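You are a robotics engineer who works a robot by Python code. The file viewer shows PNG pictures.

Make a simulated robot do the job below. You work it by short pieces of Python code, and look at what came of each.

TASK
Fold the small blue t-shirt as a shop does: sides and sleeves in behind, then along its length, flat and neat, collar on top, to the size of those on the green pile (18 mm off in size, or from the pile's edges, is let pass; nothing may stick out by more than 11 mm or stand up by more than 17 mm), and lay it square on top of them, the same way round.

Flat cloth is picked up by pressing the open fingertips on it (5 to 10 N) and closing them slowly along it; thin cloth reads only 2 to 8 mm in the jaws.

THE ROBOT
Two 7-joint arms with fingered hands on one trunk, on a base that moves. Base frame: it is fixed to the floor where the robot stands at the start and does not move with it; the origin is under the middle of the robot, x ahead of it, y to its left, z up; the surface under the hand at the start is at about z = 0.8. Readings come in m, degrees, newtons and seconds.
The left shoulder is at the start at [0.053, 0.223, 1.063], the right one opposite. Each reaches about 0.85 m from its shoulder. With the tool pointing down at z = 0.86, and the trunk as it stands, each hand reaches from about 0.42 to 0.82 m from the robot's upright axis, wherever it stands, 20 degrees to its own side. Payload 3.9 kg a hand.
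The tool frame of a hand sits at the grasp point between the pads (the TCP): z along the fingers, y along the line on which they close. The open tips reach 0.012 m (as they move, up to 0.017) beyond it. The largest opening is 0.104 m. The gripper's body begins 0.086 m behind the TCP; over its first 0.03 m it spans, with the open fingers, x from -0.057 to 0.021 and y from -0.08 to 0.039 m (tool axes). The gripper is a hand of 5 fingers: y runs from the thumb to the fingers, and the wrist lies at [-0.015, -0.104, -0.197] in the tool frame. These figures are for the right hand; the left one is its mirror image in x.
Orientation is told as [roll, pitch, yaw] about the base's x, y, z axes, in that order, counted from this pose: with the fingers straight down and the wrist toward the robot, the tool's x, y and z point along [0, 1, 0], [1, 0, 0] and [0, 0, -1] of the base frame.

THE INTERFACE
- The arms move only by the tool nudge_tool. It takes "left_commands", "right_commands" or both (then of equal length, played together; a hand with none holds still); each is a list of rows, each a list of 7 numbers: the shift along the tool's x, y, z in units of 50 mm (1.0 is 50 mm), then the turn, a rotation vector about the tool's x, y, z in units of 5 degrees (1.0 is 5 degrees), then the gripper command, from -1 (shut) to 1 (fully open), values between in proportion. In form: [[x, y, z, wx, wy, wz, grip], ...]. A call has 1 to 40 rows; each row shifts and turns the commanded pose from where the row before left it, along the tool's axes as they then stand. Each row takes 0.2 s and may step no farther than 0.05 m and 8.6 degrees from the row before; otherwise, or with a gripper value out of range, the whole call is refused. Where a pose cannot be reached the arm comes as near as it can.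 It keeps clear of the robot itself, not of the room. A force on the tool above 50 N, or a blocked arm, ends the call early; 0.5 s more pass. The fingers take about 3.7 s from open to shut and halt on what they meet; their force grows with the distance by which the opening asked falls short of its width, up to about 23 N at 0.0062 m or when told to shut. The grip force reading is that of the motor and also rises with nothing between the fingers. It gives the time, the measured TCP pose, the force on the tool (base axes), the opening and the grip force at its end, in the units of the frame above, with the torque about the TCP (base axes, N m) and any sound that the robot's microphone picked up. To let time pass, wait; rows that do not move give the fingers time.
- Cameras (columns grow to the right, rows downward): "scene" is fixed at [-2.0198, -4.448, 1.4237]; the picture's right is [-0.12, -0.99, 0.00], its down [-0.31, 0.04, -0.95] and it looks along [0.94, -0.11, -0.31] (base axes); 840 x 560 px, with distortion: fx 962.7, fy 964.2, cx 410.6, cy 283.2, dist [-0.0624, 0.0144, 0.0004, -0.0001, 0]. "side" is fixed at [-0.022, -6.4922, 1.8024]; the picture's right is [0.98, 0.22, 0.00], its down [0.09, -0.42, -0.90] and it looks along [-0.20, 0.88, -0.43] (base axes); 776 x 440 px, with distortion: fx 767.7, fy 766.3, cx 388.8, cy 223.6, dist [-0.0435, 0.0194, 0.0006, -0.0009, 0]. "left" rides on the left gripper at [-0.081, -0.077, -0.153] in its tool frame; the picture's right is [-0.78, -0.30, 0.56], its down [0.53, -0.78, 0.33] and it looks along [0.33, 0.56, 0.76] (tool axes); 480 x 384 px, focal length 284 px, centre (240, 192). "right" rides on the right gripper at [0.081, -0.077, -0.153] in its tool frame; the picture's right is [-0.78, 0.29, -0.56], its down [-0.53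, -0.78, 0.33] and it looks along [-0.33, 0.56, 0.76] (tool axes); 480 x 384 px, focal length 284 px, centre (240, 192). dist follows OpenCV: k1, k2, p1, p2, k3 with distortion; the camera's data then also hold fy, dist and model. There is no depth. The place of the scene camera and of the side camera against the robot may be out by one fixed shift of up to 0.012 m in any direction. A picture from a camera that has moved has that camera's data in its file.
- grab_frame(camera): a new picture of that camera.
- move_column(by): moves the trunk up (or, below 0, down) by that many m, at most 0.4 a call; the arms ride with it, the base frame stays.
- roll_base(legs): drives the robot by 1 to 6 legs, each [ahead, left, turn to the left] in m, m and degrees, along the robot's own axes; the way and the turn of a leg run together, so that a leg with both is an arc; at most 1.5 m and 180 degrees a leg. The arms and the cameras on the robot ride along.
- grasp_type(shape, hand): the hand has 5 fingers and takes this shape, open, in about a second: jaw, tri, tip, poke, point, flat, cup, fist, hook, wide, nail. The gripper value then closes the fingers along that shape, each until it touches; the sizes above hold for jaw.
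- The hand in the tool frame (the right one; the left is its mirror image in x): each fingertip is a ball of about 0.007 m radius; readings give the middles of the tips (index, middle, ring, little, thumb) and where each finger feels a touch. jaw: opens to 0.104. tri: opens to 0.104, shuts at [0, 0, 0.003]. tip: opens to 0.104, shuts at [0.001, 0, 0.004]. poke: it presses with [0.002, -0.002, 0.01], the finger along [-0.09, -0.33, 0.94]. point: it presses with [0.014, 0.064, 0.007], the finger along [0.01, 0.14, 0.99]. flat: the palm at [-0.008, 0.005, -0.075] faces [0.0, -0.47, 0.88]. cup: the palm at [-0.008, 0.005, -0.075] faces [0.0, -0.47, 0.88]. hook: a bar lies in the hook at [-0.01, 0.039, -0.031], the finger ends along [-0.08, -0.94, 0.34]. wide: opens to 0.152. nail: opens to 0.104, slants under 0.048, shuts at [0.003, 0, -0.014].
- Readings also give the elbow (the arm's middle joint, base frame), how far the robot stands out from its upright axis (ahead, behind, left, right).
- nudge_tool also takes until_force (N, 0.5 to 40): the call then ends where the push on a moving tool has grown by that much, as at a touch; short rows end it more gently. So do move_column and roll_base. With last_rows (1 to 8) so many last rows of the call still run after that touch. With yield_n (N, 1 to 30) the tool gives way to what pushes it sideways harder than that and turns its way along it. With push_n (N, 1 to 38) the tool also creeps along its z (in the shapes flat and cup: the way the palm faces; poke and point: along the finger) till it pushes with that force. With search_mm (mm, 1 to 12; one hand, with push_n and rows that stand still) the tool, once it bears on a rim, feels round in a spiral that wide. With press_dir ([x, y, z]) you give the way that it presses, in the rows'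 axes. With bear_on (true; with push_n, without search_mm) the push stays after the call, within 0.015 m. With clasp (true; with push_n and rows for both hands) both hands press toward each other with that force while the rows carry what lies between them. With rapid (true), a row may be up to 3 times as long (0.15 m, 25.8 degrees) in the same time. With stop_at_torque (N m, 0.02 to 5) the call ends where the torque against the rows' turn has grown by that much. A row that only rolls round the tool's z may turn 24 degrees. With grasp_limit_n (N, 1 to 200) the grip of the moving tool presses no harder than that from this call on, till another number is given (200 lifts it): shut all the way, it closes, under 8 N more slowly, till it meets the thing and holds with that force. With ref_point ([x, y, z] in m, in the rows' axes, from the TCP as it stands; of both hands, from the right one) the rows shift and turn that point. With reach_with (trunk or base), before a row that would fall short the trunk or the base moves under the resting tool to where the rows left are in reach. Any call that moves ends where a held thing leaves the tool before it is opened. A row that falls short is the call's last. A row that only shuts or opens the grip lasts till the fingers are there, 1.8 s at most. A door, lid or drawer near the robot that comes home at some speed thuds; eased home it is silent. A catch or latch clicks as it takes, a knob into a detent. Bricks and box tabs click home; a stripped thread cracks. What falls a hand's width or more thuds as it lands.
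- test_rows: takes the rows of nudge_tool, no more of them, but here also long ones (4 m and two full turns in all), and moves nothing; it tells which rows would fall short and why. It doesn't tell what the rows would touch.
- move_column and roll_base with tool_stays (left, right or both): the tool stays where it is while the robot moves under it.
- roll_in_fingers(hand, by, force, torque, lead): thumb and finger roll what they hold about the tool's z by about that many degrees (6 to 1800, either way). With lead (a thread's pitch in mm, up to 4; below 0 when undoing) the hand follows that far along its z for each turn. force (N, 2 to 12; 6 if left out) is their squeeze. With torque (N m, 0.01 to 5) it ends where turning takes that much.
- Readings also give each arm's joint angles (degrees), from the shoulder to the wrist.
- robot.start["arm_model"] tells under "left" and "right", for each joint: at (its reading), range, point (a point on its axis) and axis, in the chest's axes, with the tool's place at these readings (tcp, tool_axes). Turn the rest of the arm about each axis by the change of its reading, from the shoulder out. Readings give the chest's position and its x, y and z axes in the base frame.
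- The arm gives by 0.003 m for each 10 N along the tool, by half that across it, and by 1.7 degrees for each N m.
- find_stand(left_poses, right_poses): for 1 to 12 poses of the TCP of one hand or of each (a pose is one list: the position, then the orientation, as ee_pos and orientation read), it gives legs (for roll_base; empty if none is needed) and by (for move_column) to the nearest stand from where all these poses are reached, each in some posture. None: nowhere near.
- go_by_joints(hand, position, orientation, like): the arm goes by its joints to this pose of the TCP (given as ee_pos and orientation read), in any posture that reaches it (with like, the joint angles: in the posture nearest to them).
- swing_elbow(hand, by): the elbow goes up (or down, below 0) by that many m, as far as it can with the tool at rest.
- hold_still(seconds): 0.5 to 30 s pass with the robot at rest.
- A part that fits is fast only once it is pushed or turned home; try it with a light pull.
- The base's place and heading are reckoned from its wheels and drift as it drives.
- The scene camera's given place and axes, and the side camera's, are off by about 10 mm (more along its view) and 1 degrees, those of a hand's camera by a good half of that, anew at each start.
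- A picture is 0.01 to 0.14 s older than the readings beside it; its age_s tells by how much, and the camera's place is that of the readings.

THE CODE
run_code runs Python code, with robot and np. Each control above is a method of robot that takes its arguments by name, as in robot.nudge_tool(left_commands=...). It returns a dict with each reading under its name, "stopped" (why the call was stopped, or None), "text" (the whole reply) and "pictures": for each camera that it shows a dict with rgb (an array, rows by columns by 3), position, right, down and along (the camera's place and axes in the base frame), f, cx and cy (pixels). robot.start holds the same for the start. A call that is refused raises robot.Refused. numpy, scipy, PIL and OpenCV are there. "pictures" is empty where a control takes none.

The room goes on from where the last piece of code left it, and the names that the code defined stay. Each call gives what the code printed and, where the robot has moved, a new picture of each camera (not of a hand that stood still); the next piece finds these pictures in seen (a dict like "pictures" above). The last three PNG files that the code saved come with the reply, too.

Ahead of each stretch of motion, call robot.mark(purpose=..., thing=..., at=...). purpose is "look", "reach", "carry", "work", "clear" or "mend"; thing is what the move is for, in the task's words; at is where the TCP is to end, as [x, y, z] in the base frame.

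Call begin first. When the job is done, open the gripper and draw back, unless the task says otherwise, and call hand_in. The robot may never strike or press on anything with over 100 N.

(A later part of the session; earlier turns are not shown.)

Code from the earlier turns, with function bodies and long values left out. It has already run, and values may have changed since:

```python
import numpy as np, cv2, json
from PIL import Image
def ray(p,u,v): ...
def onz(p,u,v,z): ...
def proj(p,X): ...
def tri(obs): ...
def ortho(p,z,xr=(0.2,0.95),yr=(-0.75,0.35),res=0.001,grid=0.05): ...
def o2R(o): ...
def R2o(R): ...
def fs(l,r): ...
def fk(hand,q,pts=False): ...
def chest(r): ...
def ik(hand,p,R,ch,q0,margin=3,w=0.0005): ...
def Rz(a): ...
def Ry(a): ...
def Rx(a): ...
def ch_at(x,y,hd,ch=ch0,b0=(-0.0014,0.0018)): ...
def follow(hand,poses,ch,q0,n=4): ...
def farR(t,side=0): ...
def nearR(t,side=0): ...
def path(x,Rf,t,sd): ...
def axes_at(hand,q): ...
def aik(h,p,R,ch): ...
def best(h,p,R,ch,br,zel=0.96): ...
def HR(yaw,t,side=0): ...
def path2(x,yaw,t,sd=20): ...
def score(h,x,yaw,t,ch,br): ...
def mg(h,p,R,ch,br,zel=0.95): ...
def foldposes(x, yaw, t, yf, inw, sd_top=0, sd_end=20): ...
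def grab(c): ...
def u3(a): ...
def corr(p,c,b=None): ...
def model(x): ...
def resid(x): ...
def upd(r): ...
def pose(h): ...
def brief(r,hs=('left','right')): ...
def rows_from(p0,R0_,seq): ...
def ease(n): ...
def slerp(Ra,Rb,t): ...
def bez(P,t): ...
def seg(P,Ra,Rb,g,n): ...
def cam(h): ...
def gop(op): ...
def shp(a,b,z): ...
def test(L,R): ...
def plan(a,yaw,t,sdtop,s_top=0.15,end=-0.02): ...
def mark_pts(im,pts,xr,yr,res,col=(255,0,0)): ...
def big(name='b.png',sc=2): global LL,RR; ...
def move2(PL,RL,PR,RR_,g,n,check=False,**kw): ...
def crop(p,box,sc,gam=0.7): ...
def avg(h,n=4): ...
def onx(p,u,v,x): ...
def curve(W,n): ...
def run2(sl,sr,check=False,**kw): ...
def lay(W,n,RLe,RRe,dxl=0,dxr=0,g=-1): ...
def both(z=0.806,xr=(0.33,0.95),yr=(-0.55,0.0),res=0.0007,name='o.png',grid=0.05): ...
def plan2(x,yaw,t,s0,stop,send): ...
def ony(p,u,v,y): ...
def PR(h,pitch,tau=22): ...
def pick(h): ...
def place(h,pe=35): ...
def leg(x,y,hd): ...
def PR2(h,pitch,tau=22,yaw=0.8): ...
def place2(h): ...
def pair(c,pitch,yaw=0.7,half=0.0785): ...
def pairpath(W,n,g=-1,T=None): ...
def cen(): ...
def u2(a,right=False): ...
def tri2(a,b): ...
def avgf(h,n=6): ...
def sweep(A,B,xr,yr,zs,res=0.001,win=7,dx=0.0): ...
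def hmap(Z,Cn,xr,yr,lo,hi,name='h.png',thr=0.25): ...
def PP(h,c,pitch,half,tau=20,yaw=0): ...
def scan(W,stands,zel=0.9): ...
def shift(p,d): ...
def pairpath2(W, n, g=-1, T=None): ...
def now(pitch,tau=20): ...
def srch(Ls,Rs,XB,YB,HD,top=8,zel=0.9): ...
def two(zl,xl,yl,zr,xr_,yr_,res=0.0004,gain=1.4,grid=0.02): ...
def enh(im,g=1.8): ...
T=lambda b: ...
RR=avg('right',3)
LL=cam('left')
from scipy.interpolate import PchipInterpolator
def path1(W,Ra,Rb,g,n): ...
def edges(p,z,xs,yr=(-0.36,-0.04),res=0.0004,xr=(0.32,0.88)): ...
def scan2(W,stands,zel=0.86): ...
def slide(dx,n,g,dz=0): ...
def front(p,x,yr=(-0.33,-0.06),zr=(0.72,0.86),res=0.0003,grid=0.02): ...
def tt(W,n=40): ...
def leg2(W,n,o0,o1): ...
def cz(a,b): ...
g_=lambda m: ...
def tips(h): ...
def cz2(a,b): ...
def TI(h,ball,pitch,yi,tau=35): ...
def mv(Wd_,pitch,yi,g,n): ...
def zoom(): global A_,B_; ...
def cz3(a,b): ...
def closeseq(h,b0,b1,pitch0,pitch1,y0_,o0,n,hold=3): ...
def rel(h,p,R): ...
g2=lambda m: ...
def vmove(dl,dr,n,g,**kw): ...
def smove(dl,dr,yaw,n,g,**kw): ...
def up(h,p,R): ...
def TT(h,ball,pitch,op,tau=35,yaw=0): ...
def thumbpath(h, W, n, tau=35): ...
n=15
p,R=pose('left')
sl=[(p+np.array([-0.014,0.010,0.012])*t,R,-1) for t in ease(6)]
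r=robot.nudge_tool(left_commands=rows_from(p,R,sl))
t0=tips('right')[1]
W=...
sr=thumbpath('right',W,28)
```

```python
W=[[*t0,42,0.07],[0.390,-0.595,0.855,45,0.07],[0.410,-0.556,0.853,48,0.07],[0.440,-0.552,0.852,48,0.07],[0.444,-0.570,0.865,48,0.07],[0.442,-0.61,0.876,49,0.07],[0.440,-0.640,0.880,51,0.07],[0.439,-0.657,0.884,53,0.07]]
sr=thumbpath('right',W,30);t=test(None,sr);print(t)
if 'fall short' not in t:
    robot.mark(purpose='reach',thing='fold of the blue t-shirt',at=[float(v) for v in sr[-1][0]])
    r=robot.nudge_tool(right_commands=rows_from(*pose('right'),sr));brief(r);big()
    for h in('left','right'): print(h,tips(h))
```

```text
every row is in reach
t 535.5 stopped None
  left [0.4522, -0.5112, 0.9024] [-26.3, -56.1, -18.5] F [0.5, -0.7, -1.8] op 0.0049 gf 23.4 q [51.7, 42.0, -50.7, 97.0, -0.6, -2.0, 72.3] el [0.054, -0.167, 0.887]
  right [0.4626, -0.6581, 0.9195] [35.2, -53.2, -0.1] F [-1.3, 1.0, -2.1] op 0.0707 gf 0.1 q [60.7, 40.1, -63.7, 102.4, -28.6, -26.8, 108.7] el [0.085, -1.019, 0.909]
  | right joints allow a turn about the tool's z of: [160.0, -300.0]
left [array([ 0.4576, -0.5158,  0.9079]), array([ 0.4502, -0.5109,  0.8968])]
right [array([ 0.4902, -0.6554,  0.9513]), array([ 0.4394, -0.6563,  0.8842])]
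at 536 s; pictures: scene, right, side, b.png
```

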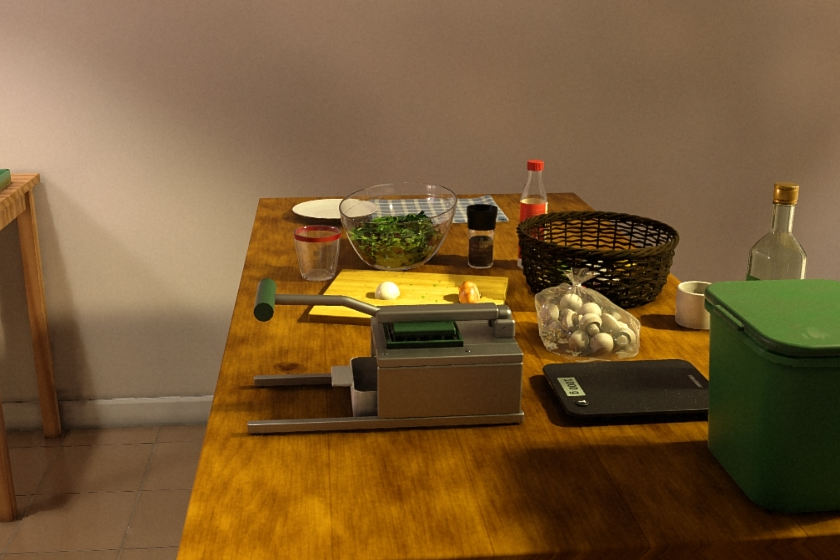

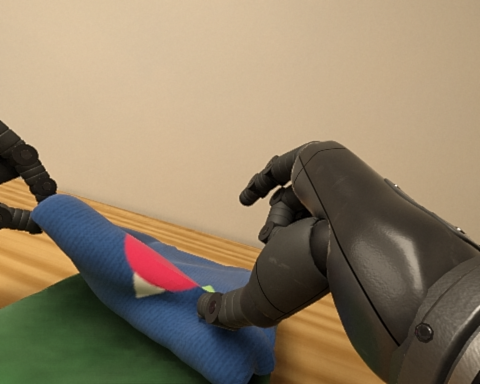

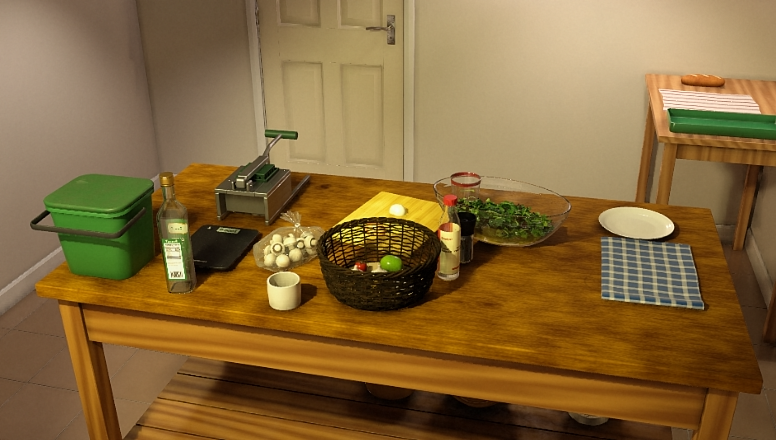

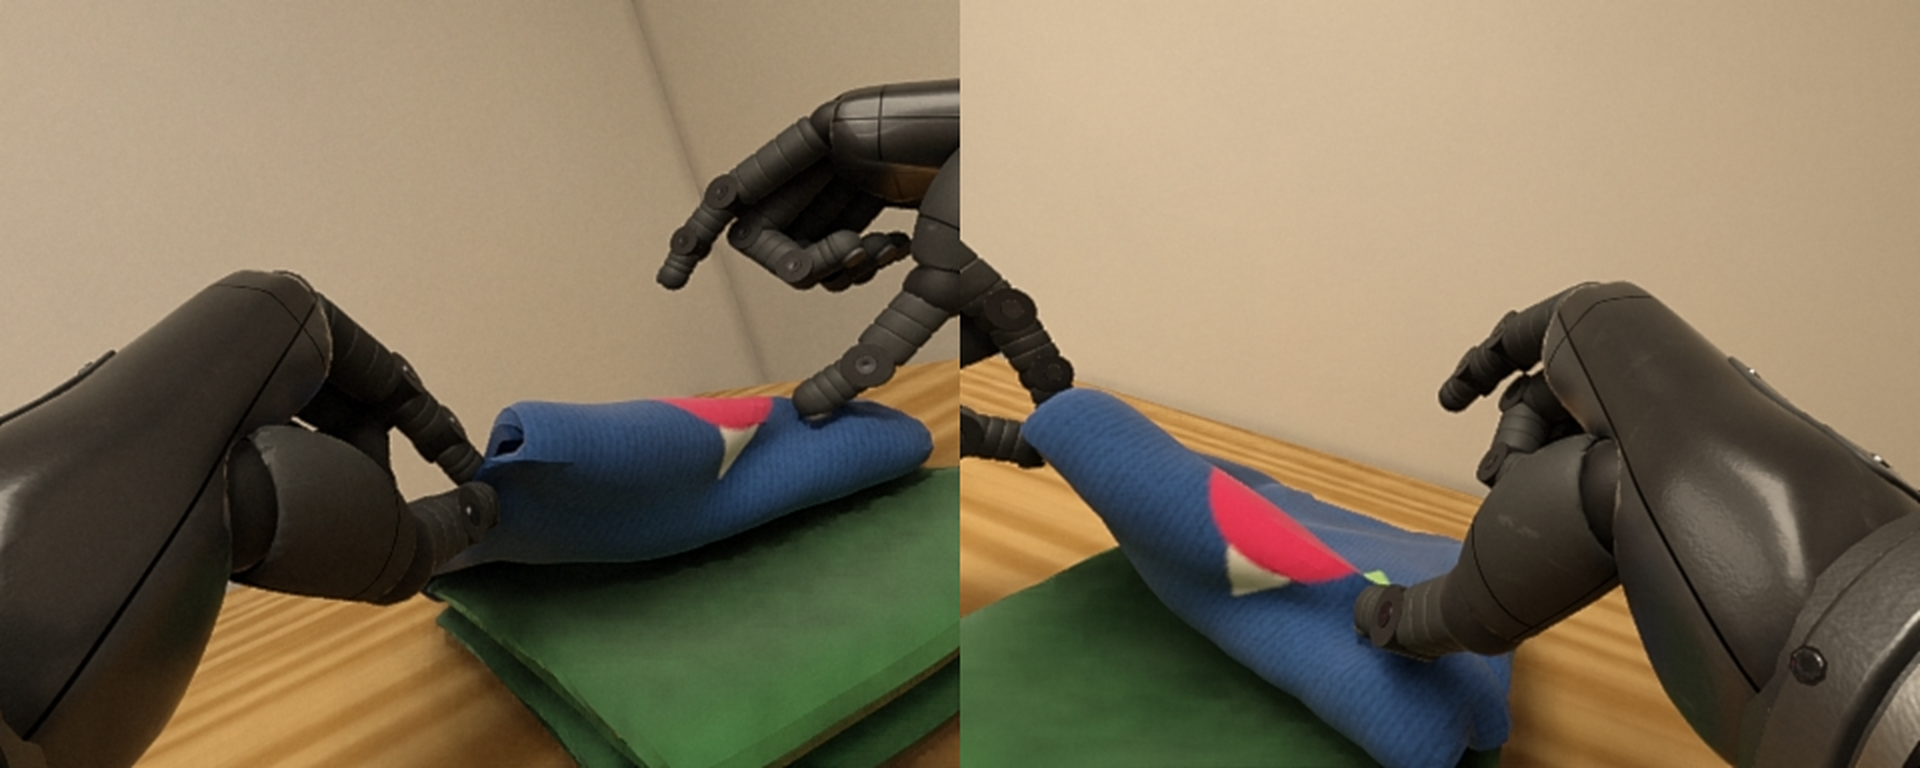

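```python
print('white tip',tri2((721,478),(1232,597)),'wl',tri2((722,428),(1228,546)),'wr',tri2((757,427),(1290,583)),'thumb',tri2((813,402),(1375,612)),'corner R',tri2((930,445),(1462,735)))
A_=avg('left',4);B_=avg('right',4)
Image.fromarray(np.vstack([g_(A_['rgb'][170:310,220:480]),g_(B_['rgb'][184:384,20:280])])).resize((1560,2040),Image.BICUBIC).save('c.png')
for z in (0.843,):
    print([onz(LL,*u2(u),z).round(3) for u in [(640,560),(740,535),(830,503),(910,475)]],[onz(RR,*u2(u,True),z).round(3) for u in [(1150,580),(1210,645),(1300,705),(1375,760)]])
print(LL['position'],RR['position'])
```

```text
white tip (array([ 0.4444, -0.6025,  0.8731]), np.float64(0.0013)) wl (array([ 0.4348, -0.6019,  0.8925]), np.float64(0.0017)) wr (array([ 0.4401, -0.622 ,  0.8855]), np.float64(0.0013)) thumb (array([ 0.4386, -0.6505,  0.8856]), np.float64(0.0015)) corner R (array([ 0.4279, -0.6842,  0.8596]), np.float64(0.0066))
[array([ 0.481, -0.581,  0.843]), array([ 0.458, -0.614,  0.843]), array([ 0.445, -0.65 ,  0.843]), array([ 0.433, -0.681,  0.843])] [array([ 0.496, -0.541,  0.843]), array([ 0.467, -0.588,  0.843]), array([ 0.453, -0.631,  0.843]), array([ 0.441, -0.661,  0.843])]
[ 0.27680234 -0.46293274  0.9338915 ] [ 0.27472392 -0.68021245  0.96419214]
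at 536 s; pictures: none, as the robot has not moved
```

View c.png

```text
The path c.png is not an absolute path, it should start with `/`. Maybe you meant /c.png?
```

```python
Image.fromarray(np.vstack([g_(A_['rgb'][170:310,220:480]),g_(B_['rgb'][184:384,20:280])])).resize((1300,1700),Image.BICUBIC).save('c2.png')
```

```text
at 536 s; pictures: c2.png
```

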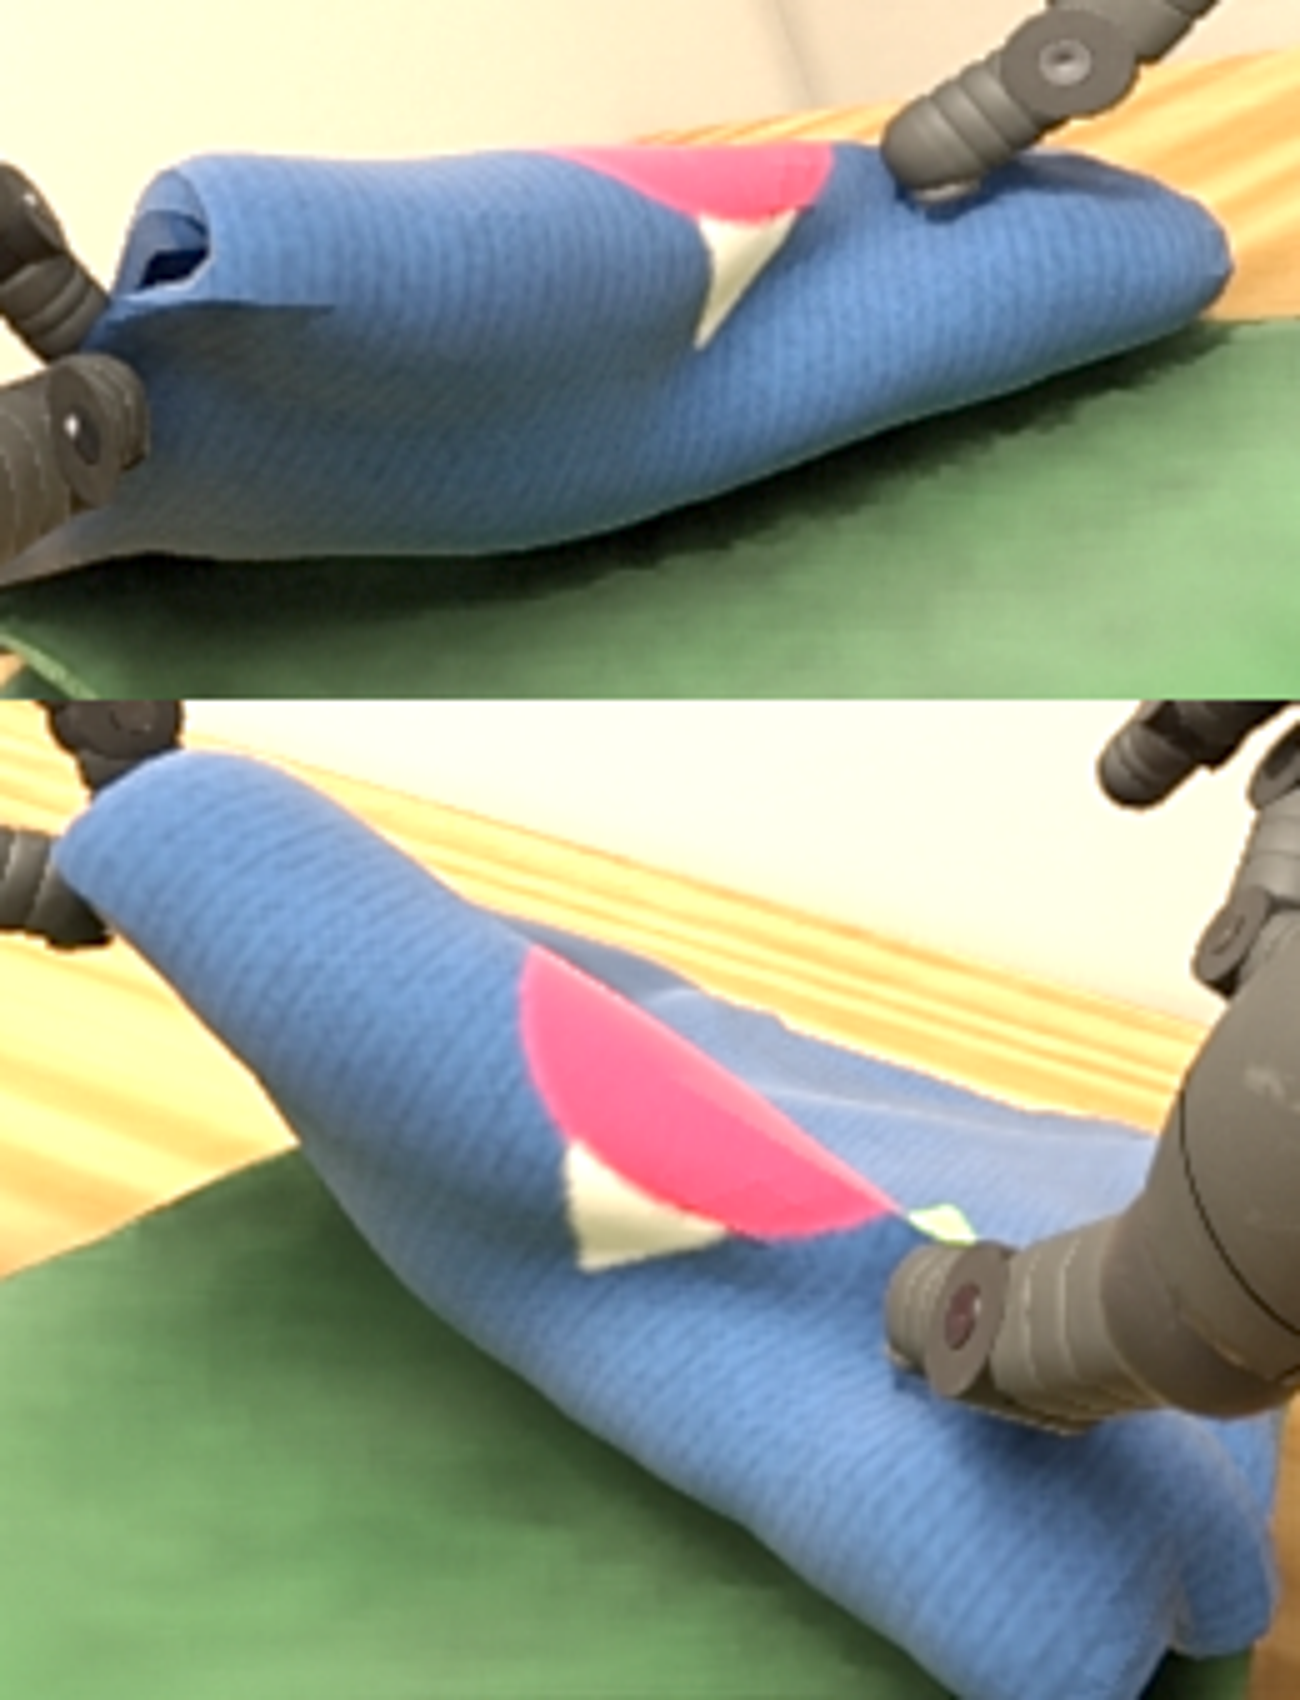

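```python
t0=tips('right')[1]
sr=thumbpath('right',[[*t0,53,0.07],[0.432,-0.657,0.892,52,0.07],[0.412,-0.659,0.888,50,0.068],[0.400,-0.660,0.868,48,0.066],[0.402,-0.660,0.851,46,0.064]],12)
robot.mark(purpose='mend',thing='fold of the blue t-shirt',at=[float(v) for v in sr[-1][0]])
r=robot.nudge_tool(right_commands=rows_from(*pose('right'),sr));brief(r);big()
for h in('left','right'): print(h,tips(h))
```

```text
t 538.5 stopped None
  left [0.4521, -0.5113, 0.9025] [-26.3, -56.1, -18.5] F [0.1, -0.6, -1.9] op 0.0049 gf 22.8 q [51.7, 42.0, -50.7, 97.0, -0.6, -2.0, 72.3] el [0.054, -0.167, 0.887]
  right [0.4275, -0.6616, 0.8814] [35.1, -46.1, -0.1] F [-1.1, 0.5, -2.2] op 0.0636 gf 0.1 q [59.5, 44.2, -68.0, 108.6, -22.6, -31.5, 108.0] el [0.07, -1.036, 0.913]
  | right joints allow a turn about the tool's z of: [150.0, -300.0]
left [array([ 0.4575, -0.5159,  0.908 ]), array([ 0.4501, -0.511 ,  0.8969])]
right [array([ 0.4566, -0.6597,  0.9067]), array([ 0.4021, -0.6596,  0.8508])]
at 538 s; pictures: scene, right, side, b.png
```

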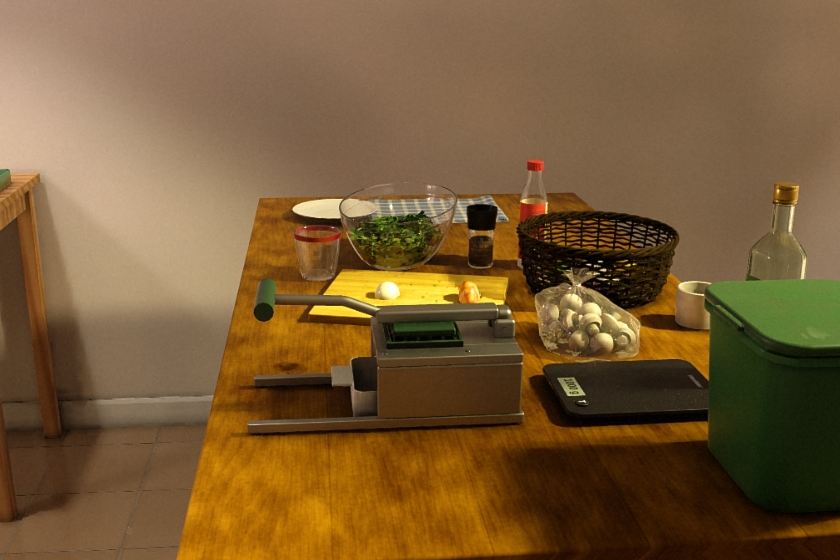

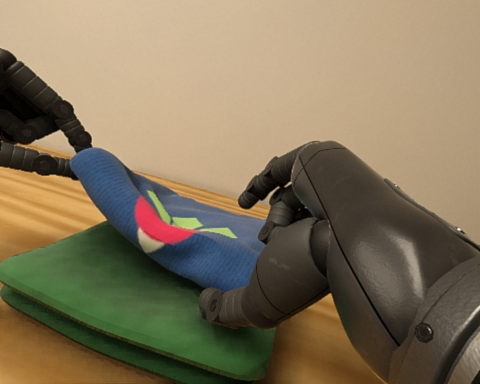

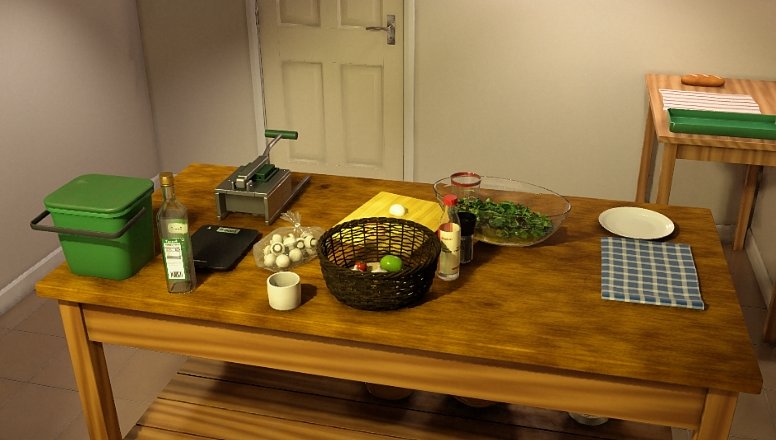

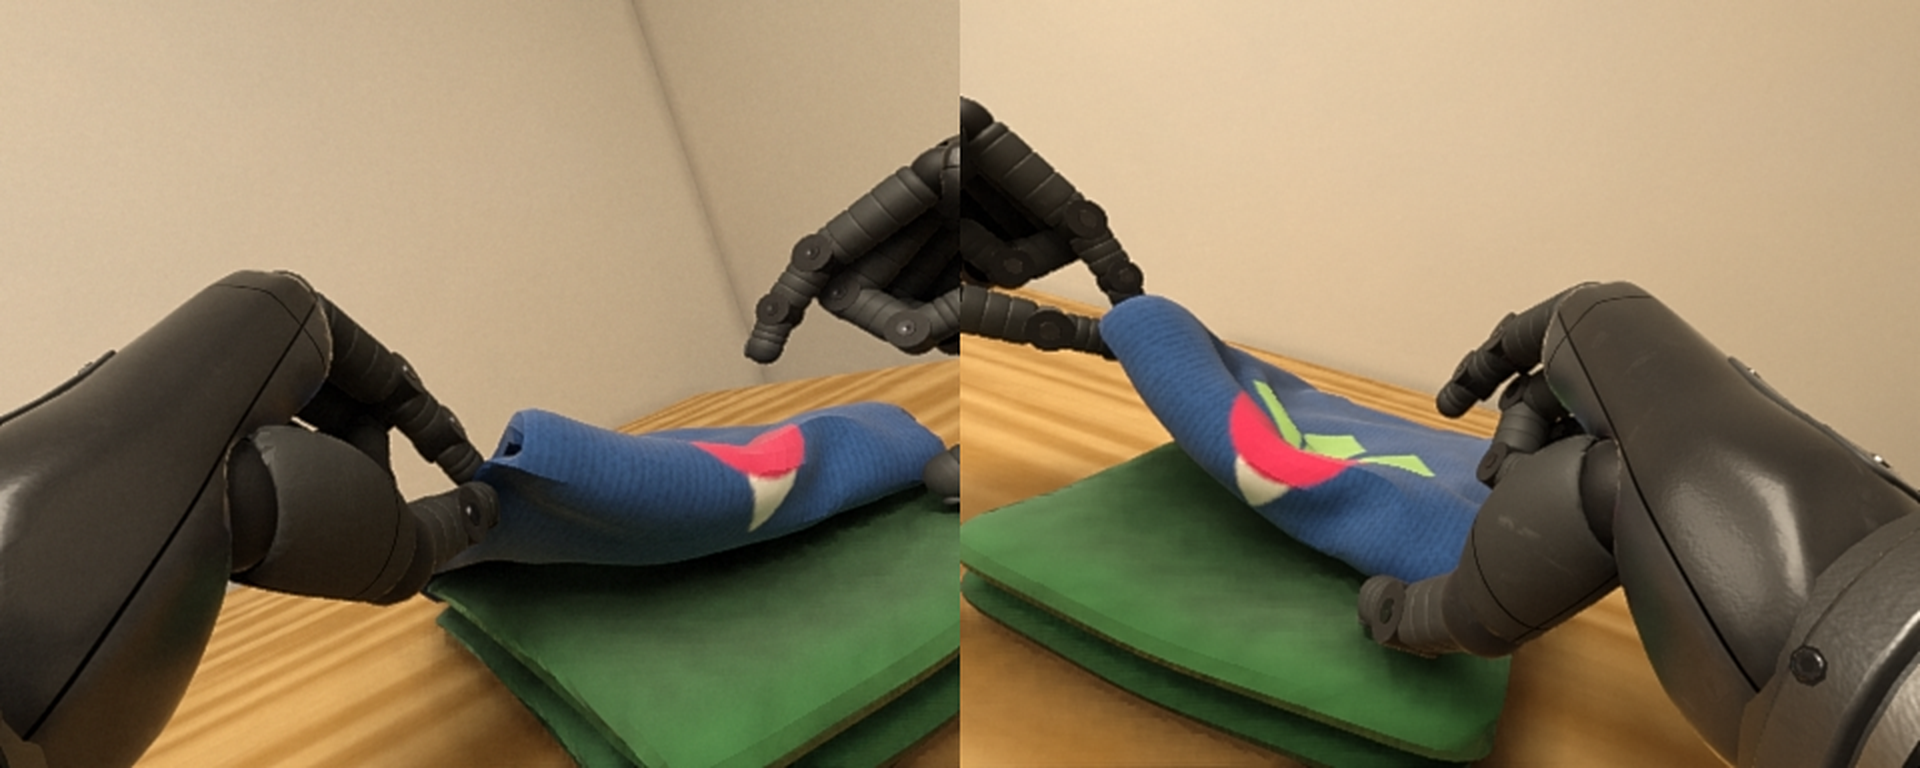

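```python
print('white tip',tri2((753,530),(1255,506)),'wl',tri2((748,474),(1238,455)),'wr',tri2((797,466),(1292,488)),'leafRo',onz(RR,*u2((1434,476),True),0.87))
A_=avg('left',6);B_=avg('right',6)
Image.fromarray(np.vstack([g_(A_['rgb'][170:310,220:480]),g_(B_['rgb'][184:344,20:280])])).resize((1300,1500),Image.BICUBIC).save('c2.png')
# sweep along x for the fold's face
def face(A,B,xs,yr,zr,res=0.001):
    ys=np.arange(yr[1],yr[0],-res);zs=np.arange(zr[1],zr[0],-res);ZZ,YY=np.meshgrid(zs,ys,indexing='ij');C=[]
    def f(p,x):
        uv,zc=proj(p,np.stack([np.full_like(YY,x),YY,ZZ],-1));im=cv2.remap(p['rgb'],uv[...,0].astype('f4'),uv[...,1].astype('f4'),cv2.INTER_CUBIC).astype('f4')
        return im
    return [np.hstack([f(A,x),f(B,x)]) for x in xs]
ims=face(A_,B_,[0.415,0.425,0.435],(-0.72,-0.54),(0.825,0.905),0.00025)
Image.fromarray(g_(np.clip(np.vstack(ims),0,255))).save('f.png')
```

```text
white tip (array([ 0.4296, -0.5959,  0.8575]), np.float64(0.0009)) wl (array([ 0.4187, -0.5919,  0.8792]), np.float64(0.0006)) wr (array([ 0.4194, -0.613 ,  0.8734]), np.float64(0.0003)) leafRo [ 0.48327309 -0.65039437  0.87      ]
at 538 s; pictures: c2.png, f.png
```

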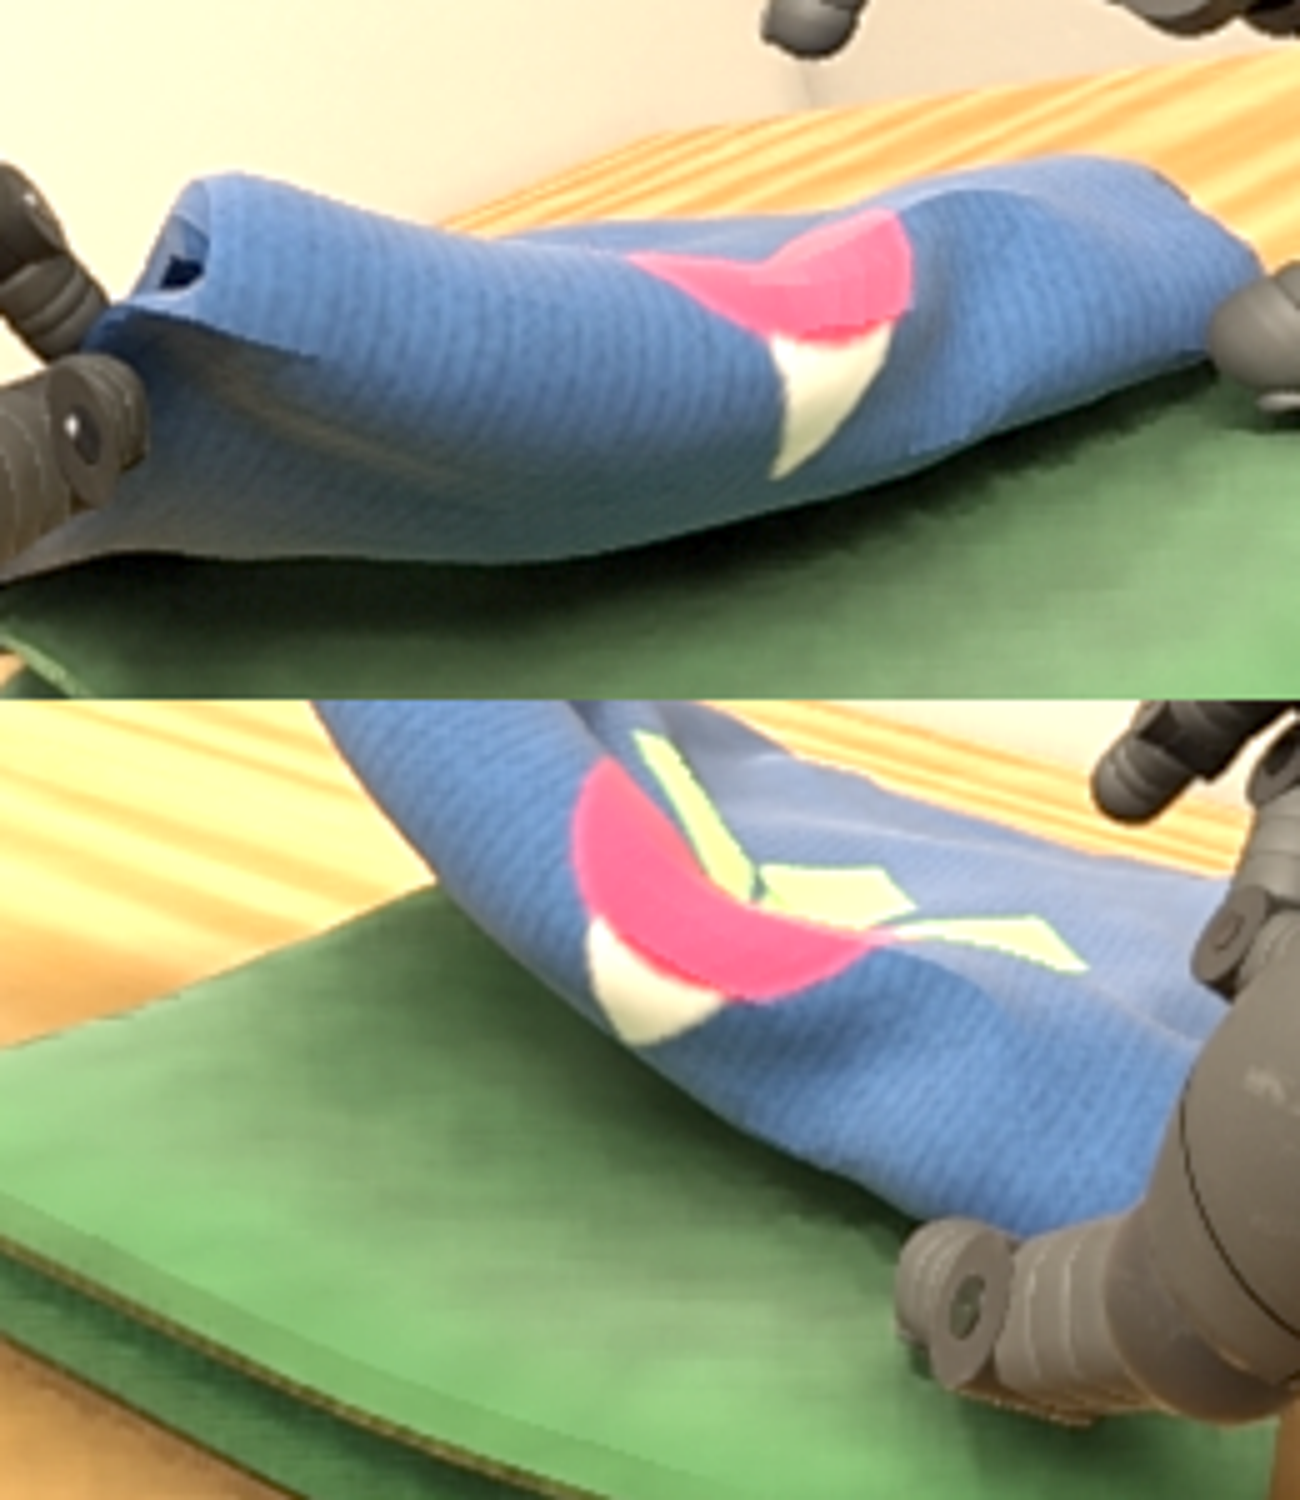

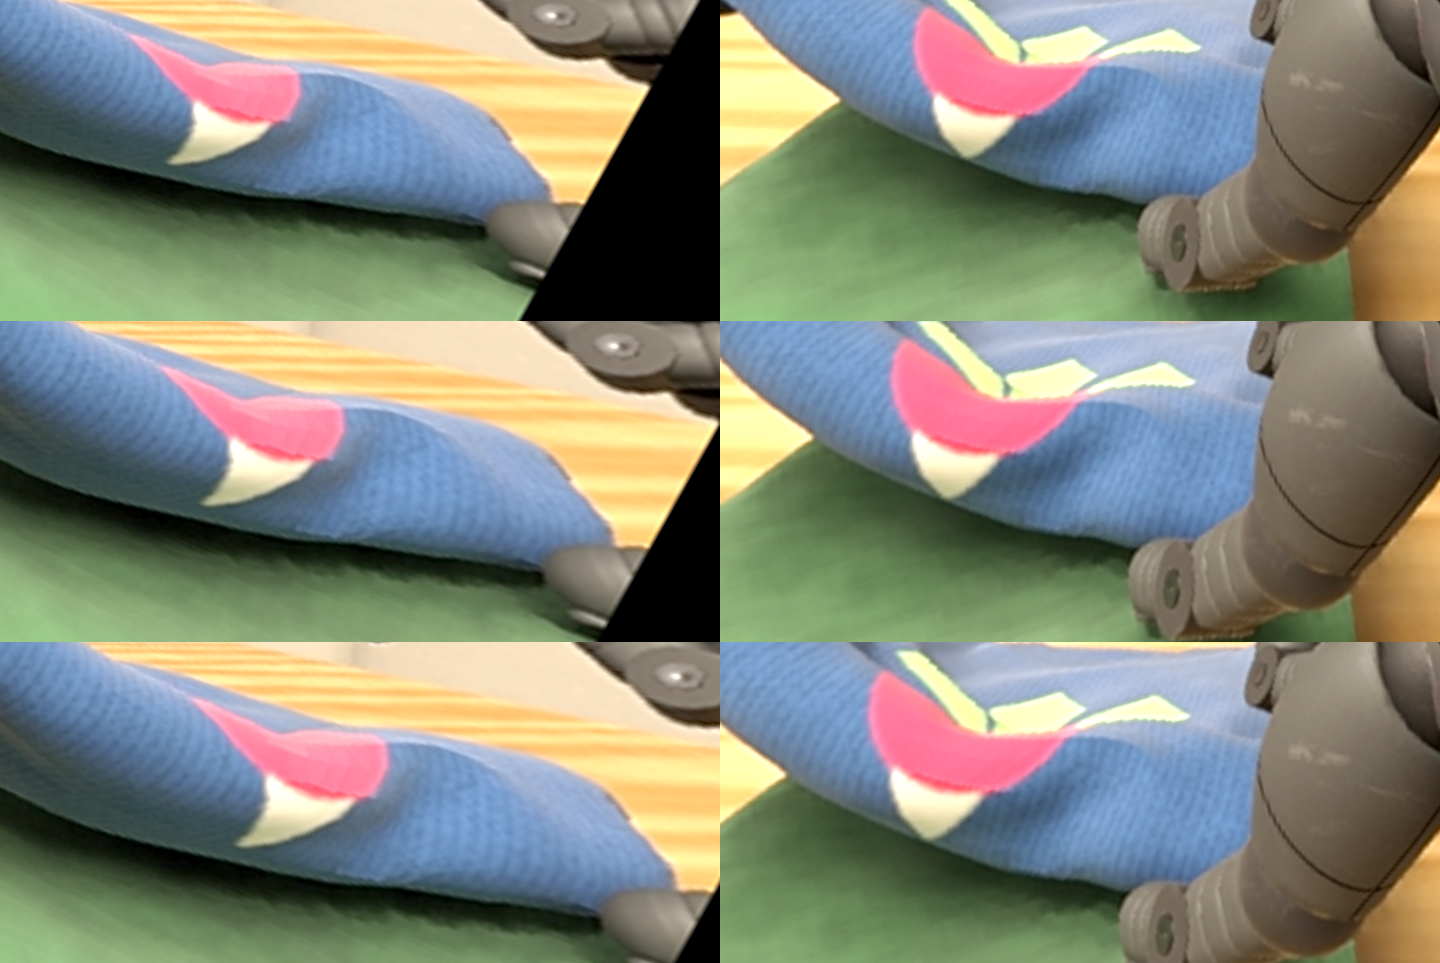

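```python
def thumbpath2(h,W,n):
    # x,y,z,pitch,opening,tau
    W=np.array(W,float);d=np.r_[0,np.cumsum(np.linalg.norm(np.diff(W[:,:3],axis=0),axis=1)+0.0004*abs(np.diff(W[:,3]))+1e-4)]
    C=PchipInterpolator(d/d[-1],W)(ease(n))
    return [(*TT(h,c[:3],c[3],c[4],c[5]),gop(c[4])) for c in C]
t0=tips('right')[1]
W=[[*t0,46,0.064,35],[0.398,-0.62,0.853,47,0.064,27],[0.405,-0.592,0.852,49,0.064,20],[0.422,-0.588,0.8505,50,0.064,18],[0.437,-0.588,0.8505,50,0.064,18],[0.442,-0.589,0.860,53,0.064,18],[0.445,-0.590,0.876,59,0.064,18]]
sr=thumbpath2('right',W,22);t=test(None,sr);print(t)
if 'fall short' not in t:
    robot.mark(purpose='reach',thing='fold of the blue t-shirt',at=[float(v) for v in sr[-1][0]])
    r=robot.nudge_tool(right_commands=rows_from(*pose('right'),sr));brief(r);big()
    for h in('left','right'): print(h,tips(h))
```

```text
every row is in reach
t 543.6 stopped None
  left [0.4521, -0.5108, 0.9024] [-26.4, -56.1, -18.4] F [0.3, -0.2, -1.5] op 0.0049 gf 22.8 q [51.6, 42.0, -50.7, 97.0, -0.6, -2.0, 72.2] el [0.054, -0.167, 0.887]
  right [0.463, -0.591, 0.9109] [18.0, -58.9, 0.1] F [-0.7, 1.5, -2.0] op 0.0635 gf 0.1 q [65.3, 25.5, -74.7, 100.6, -34.7, -55.1, 98.3] el [0.13, -0.945, 0.901]
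  | right joints allow a turn about the tool's z of: [130.0, -330.0]
left [array([ 0.4575, -0.5154,  0.9079]), array([ 0.4501, -0.5105,  0.8968])]
right [array([ 0.4861, -0.5901,  0.9418]), array([ 0.4454, -0.59  ,  0.8752])]
at 544 s; pictures: scene, right, side, b.png
```

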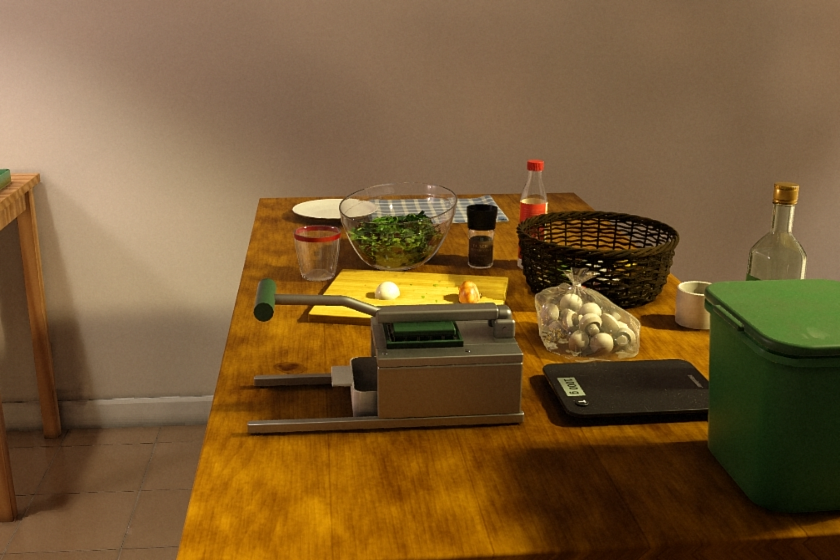

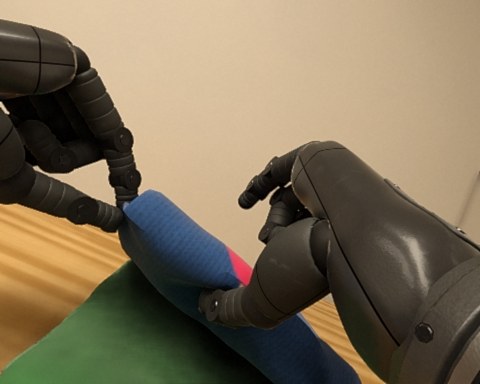

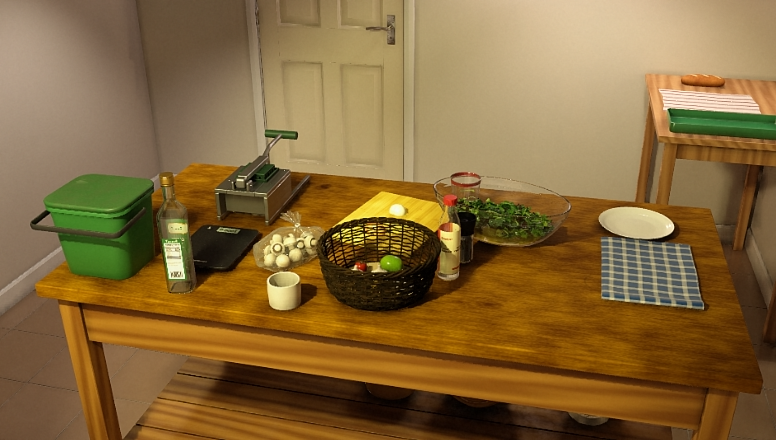

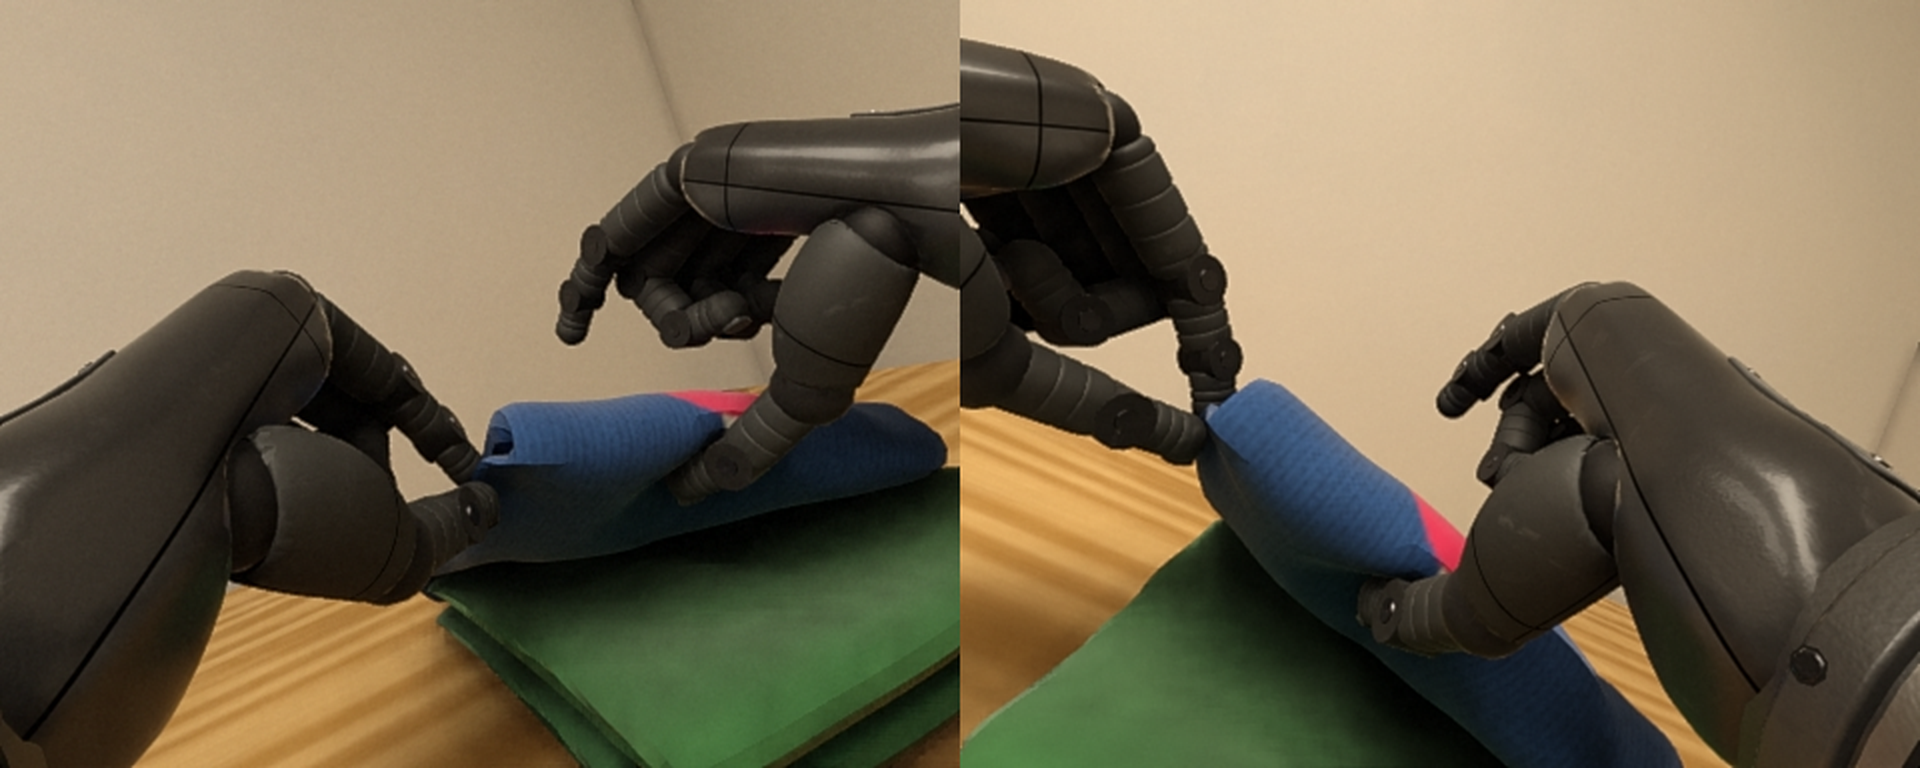

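```python
t0=tips('right')[1];n=14;sr=[]
for k in range(1,n+1):
    t=k/n;op=0.0635*(1-t)
    sr.append((*TT('right',t0+np.array([0.0,0,0.008])*t,59+2*t,op,18),gop(op) if k<n else -1))
sr+=[sr[-1]]*3
t=test(None,sr);print(t)
if 'fall short' not in t:
    robot.mark(purpose='work',thing='fold of the blue t-shirt',at=[float(v) for v in sr[-1][0]])
    r=robot.nudge_tool(right_commands=rows_from(*pose('right'),sr));brief(r);big()
    for h in('left','right'): print(h,tips(h))
```

```text
every row is in reach
t 547.5 stopped None
  left [0.4521, -0.5107, 0.9024] [-26.4, -56.1, -18.4] F [0.2, -0.4, -1.5] op 0.0049 gf 22.4 q [51.7, 42.0, -50.7, 97.0, -0.6, -2.0, 72.3] el [0.054, -0.167, 0.887]
  right [0.4463, -0.5914, 0.89] [18.1, -61.2, 0.0] F [-1.1, 1.6, -1.9] op 0.008 gf 22.6 q [61.6, 26.0, -76.0, 101.5, -42.5, -56.2, 101.8] el [0.118, -0.947, 0.885]
  | right joints allow a turn about the tool's z of: [120.0, -330.0]
left [array([ 0.4575, -0.5153,  0.9079]), array([ 0.4501, -0.5104,  0.8968])]
right [array([ 0.4525, -0.5886,  0.8967]), array([ 0.4425, -0.5906,  0.8809])]
at 548 s; pictures: scene, right, side, b.png
```

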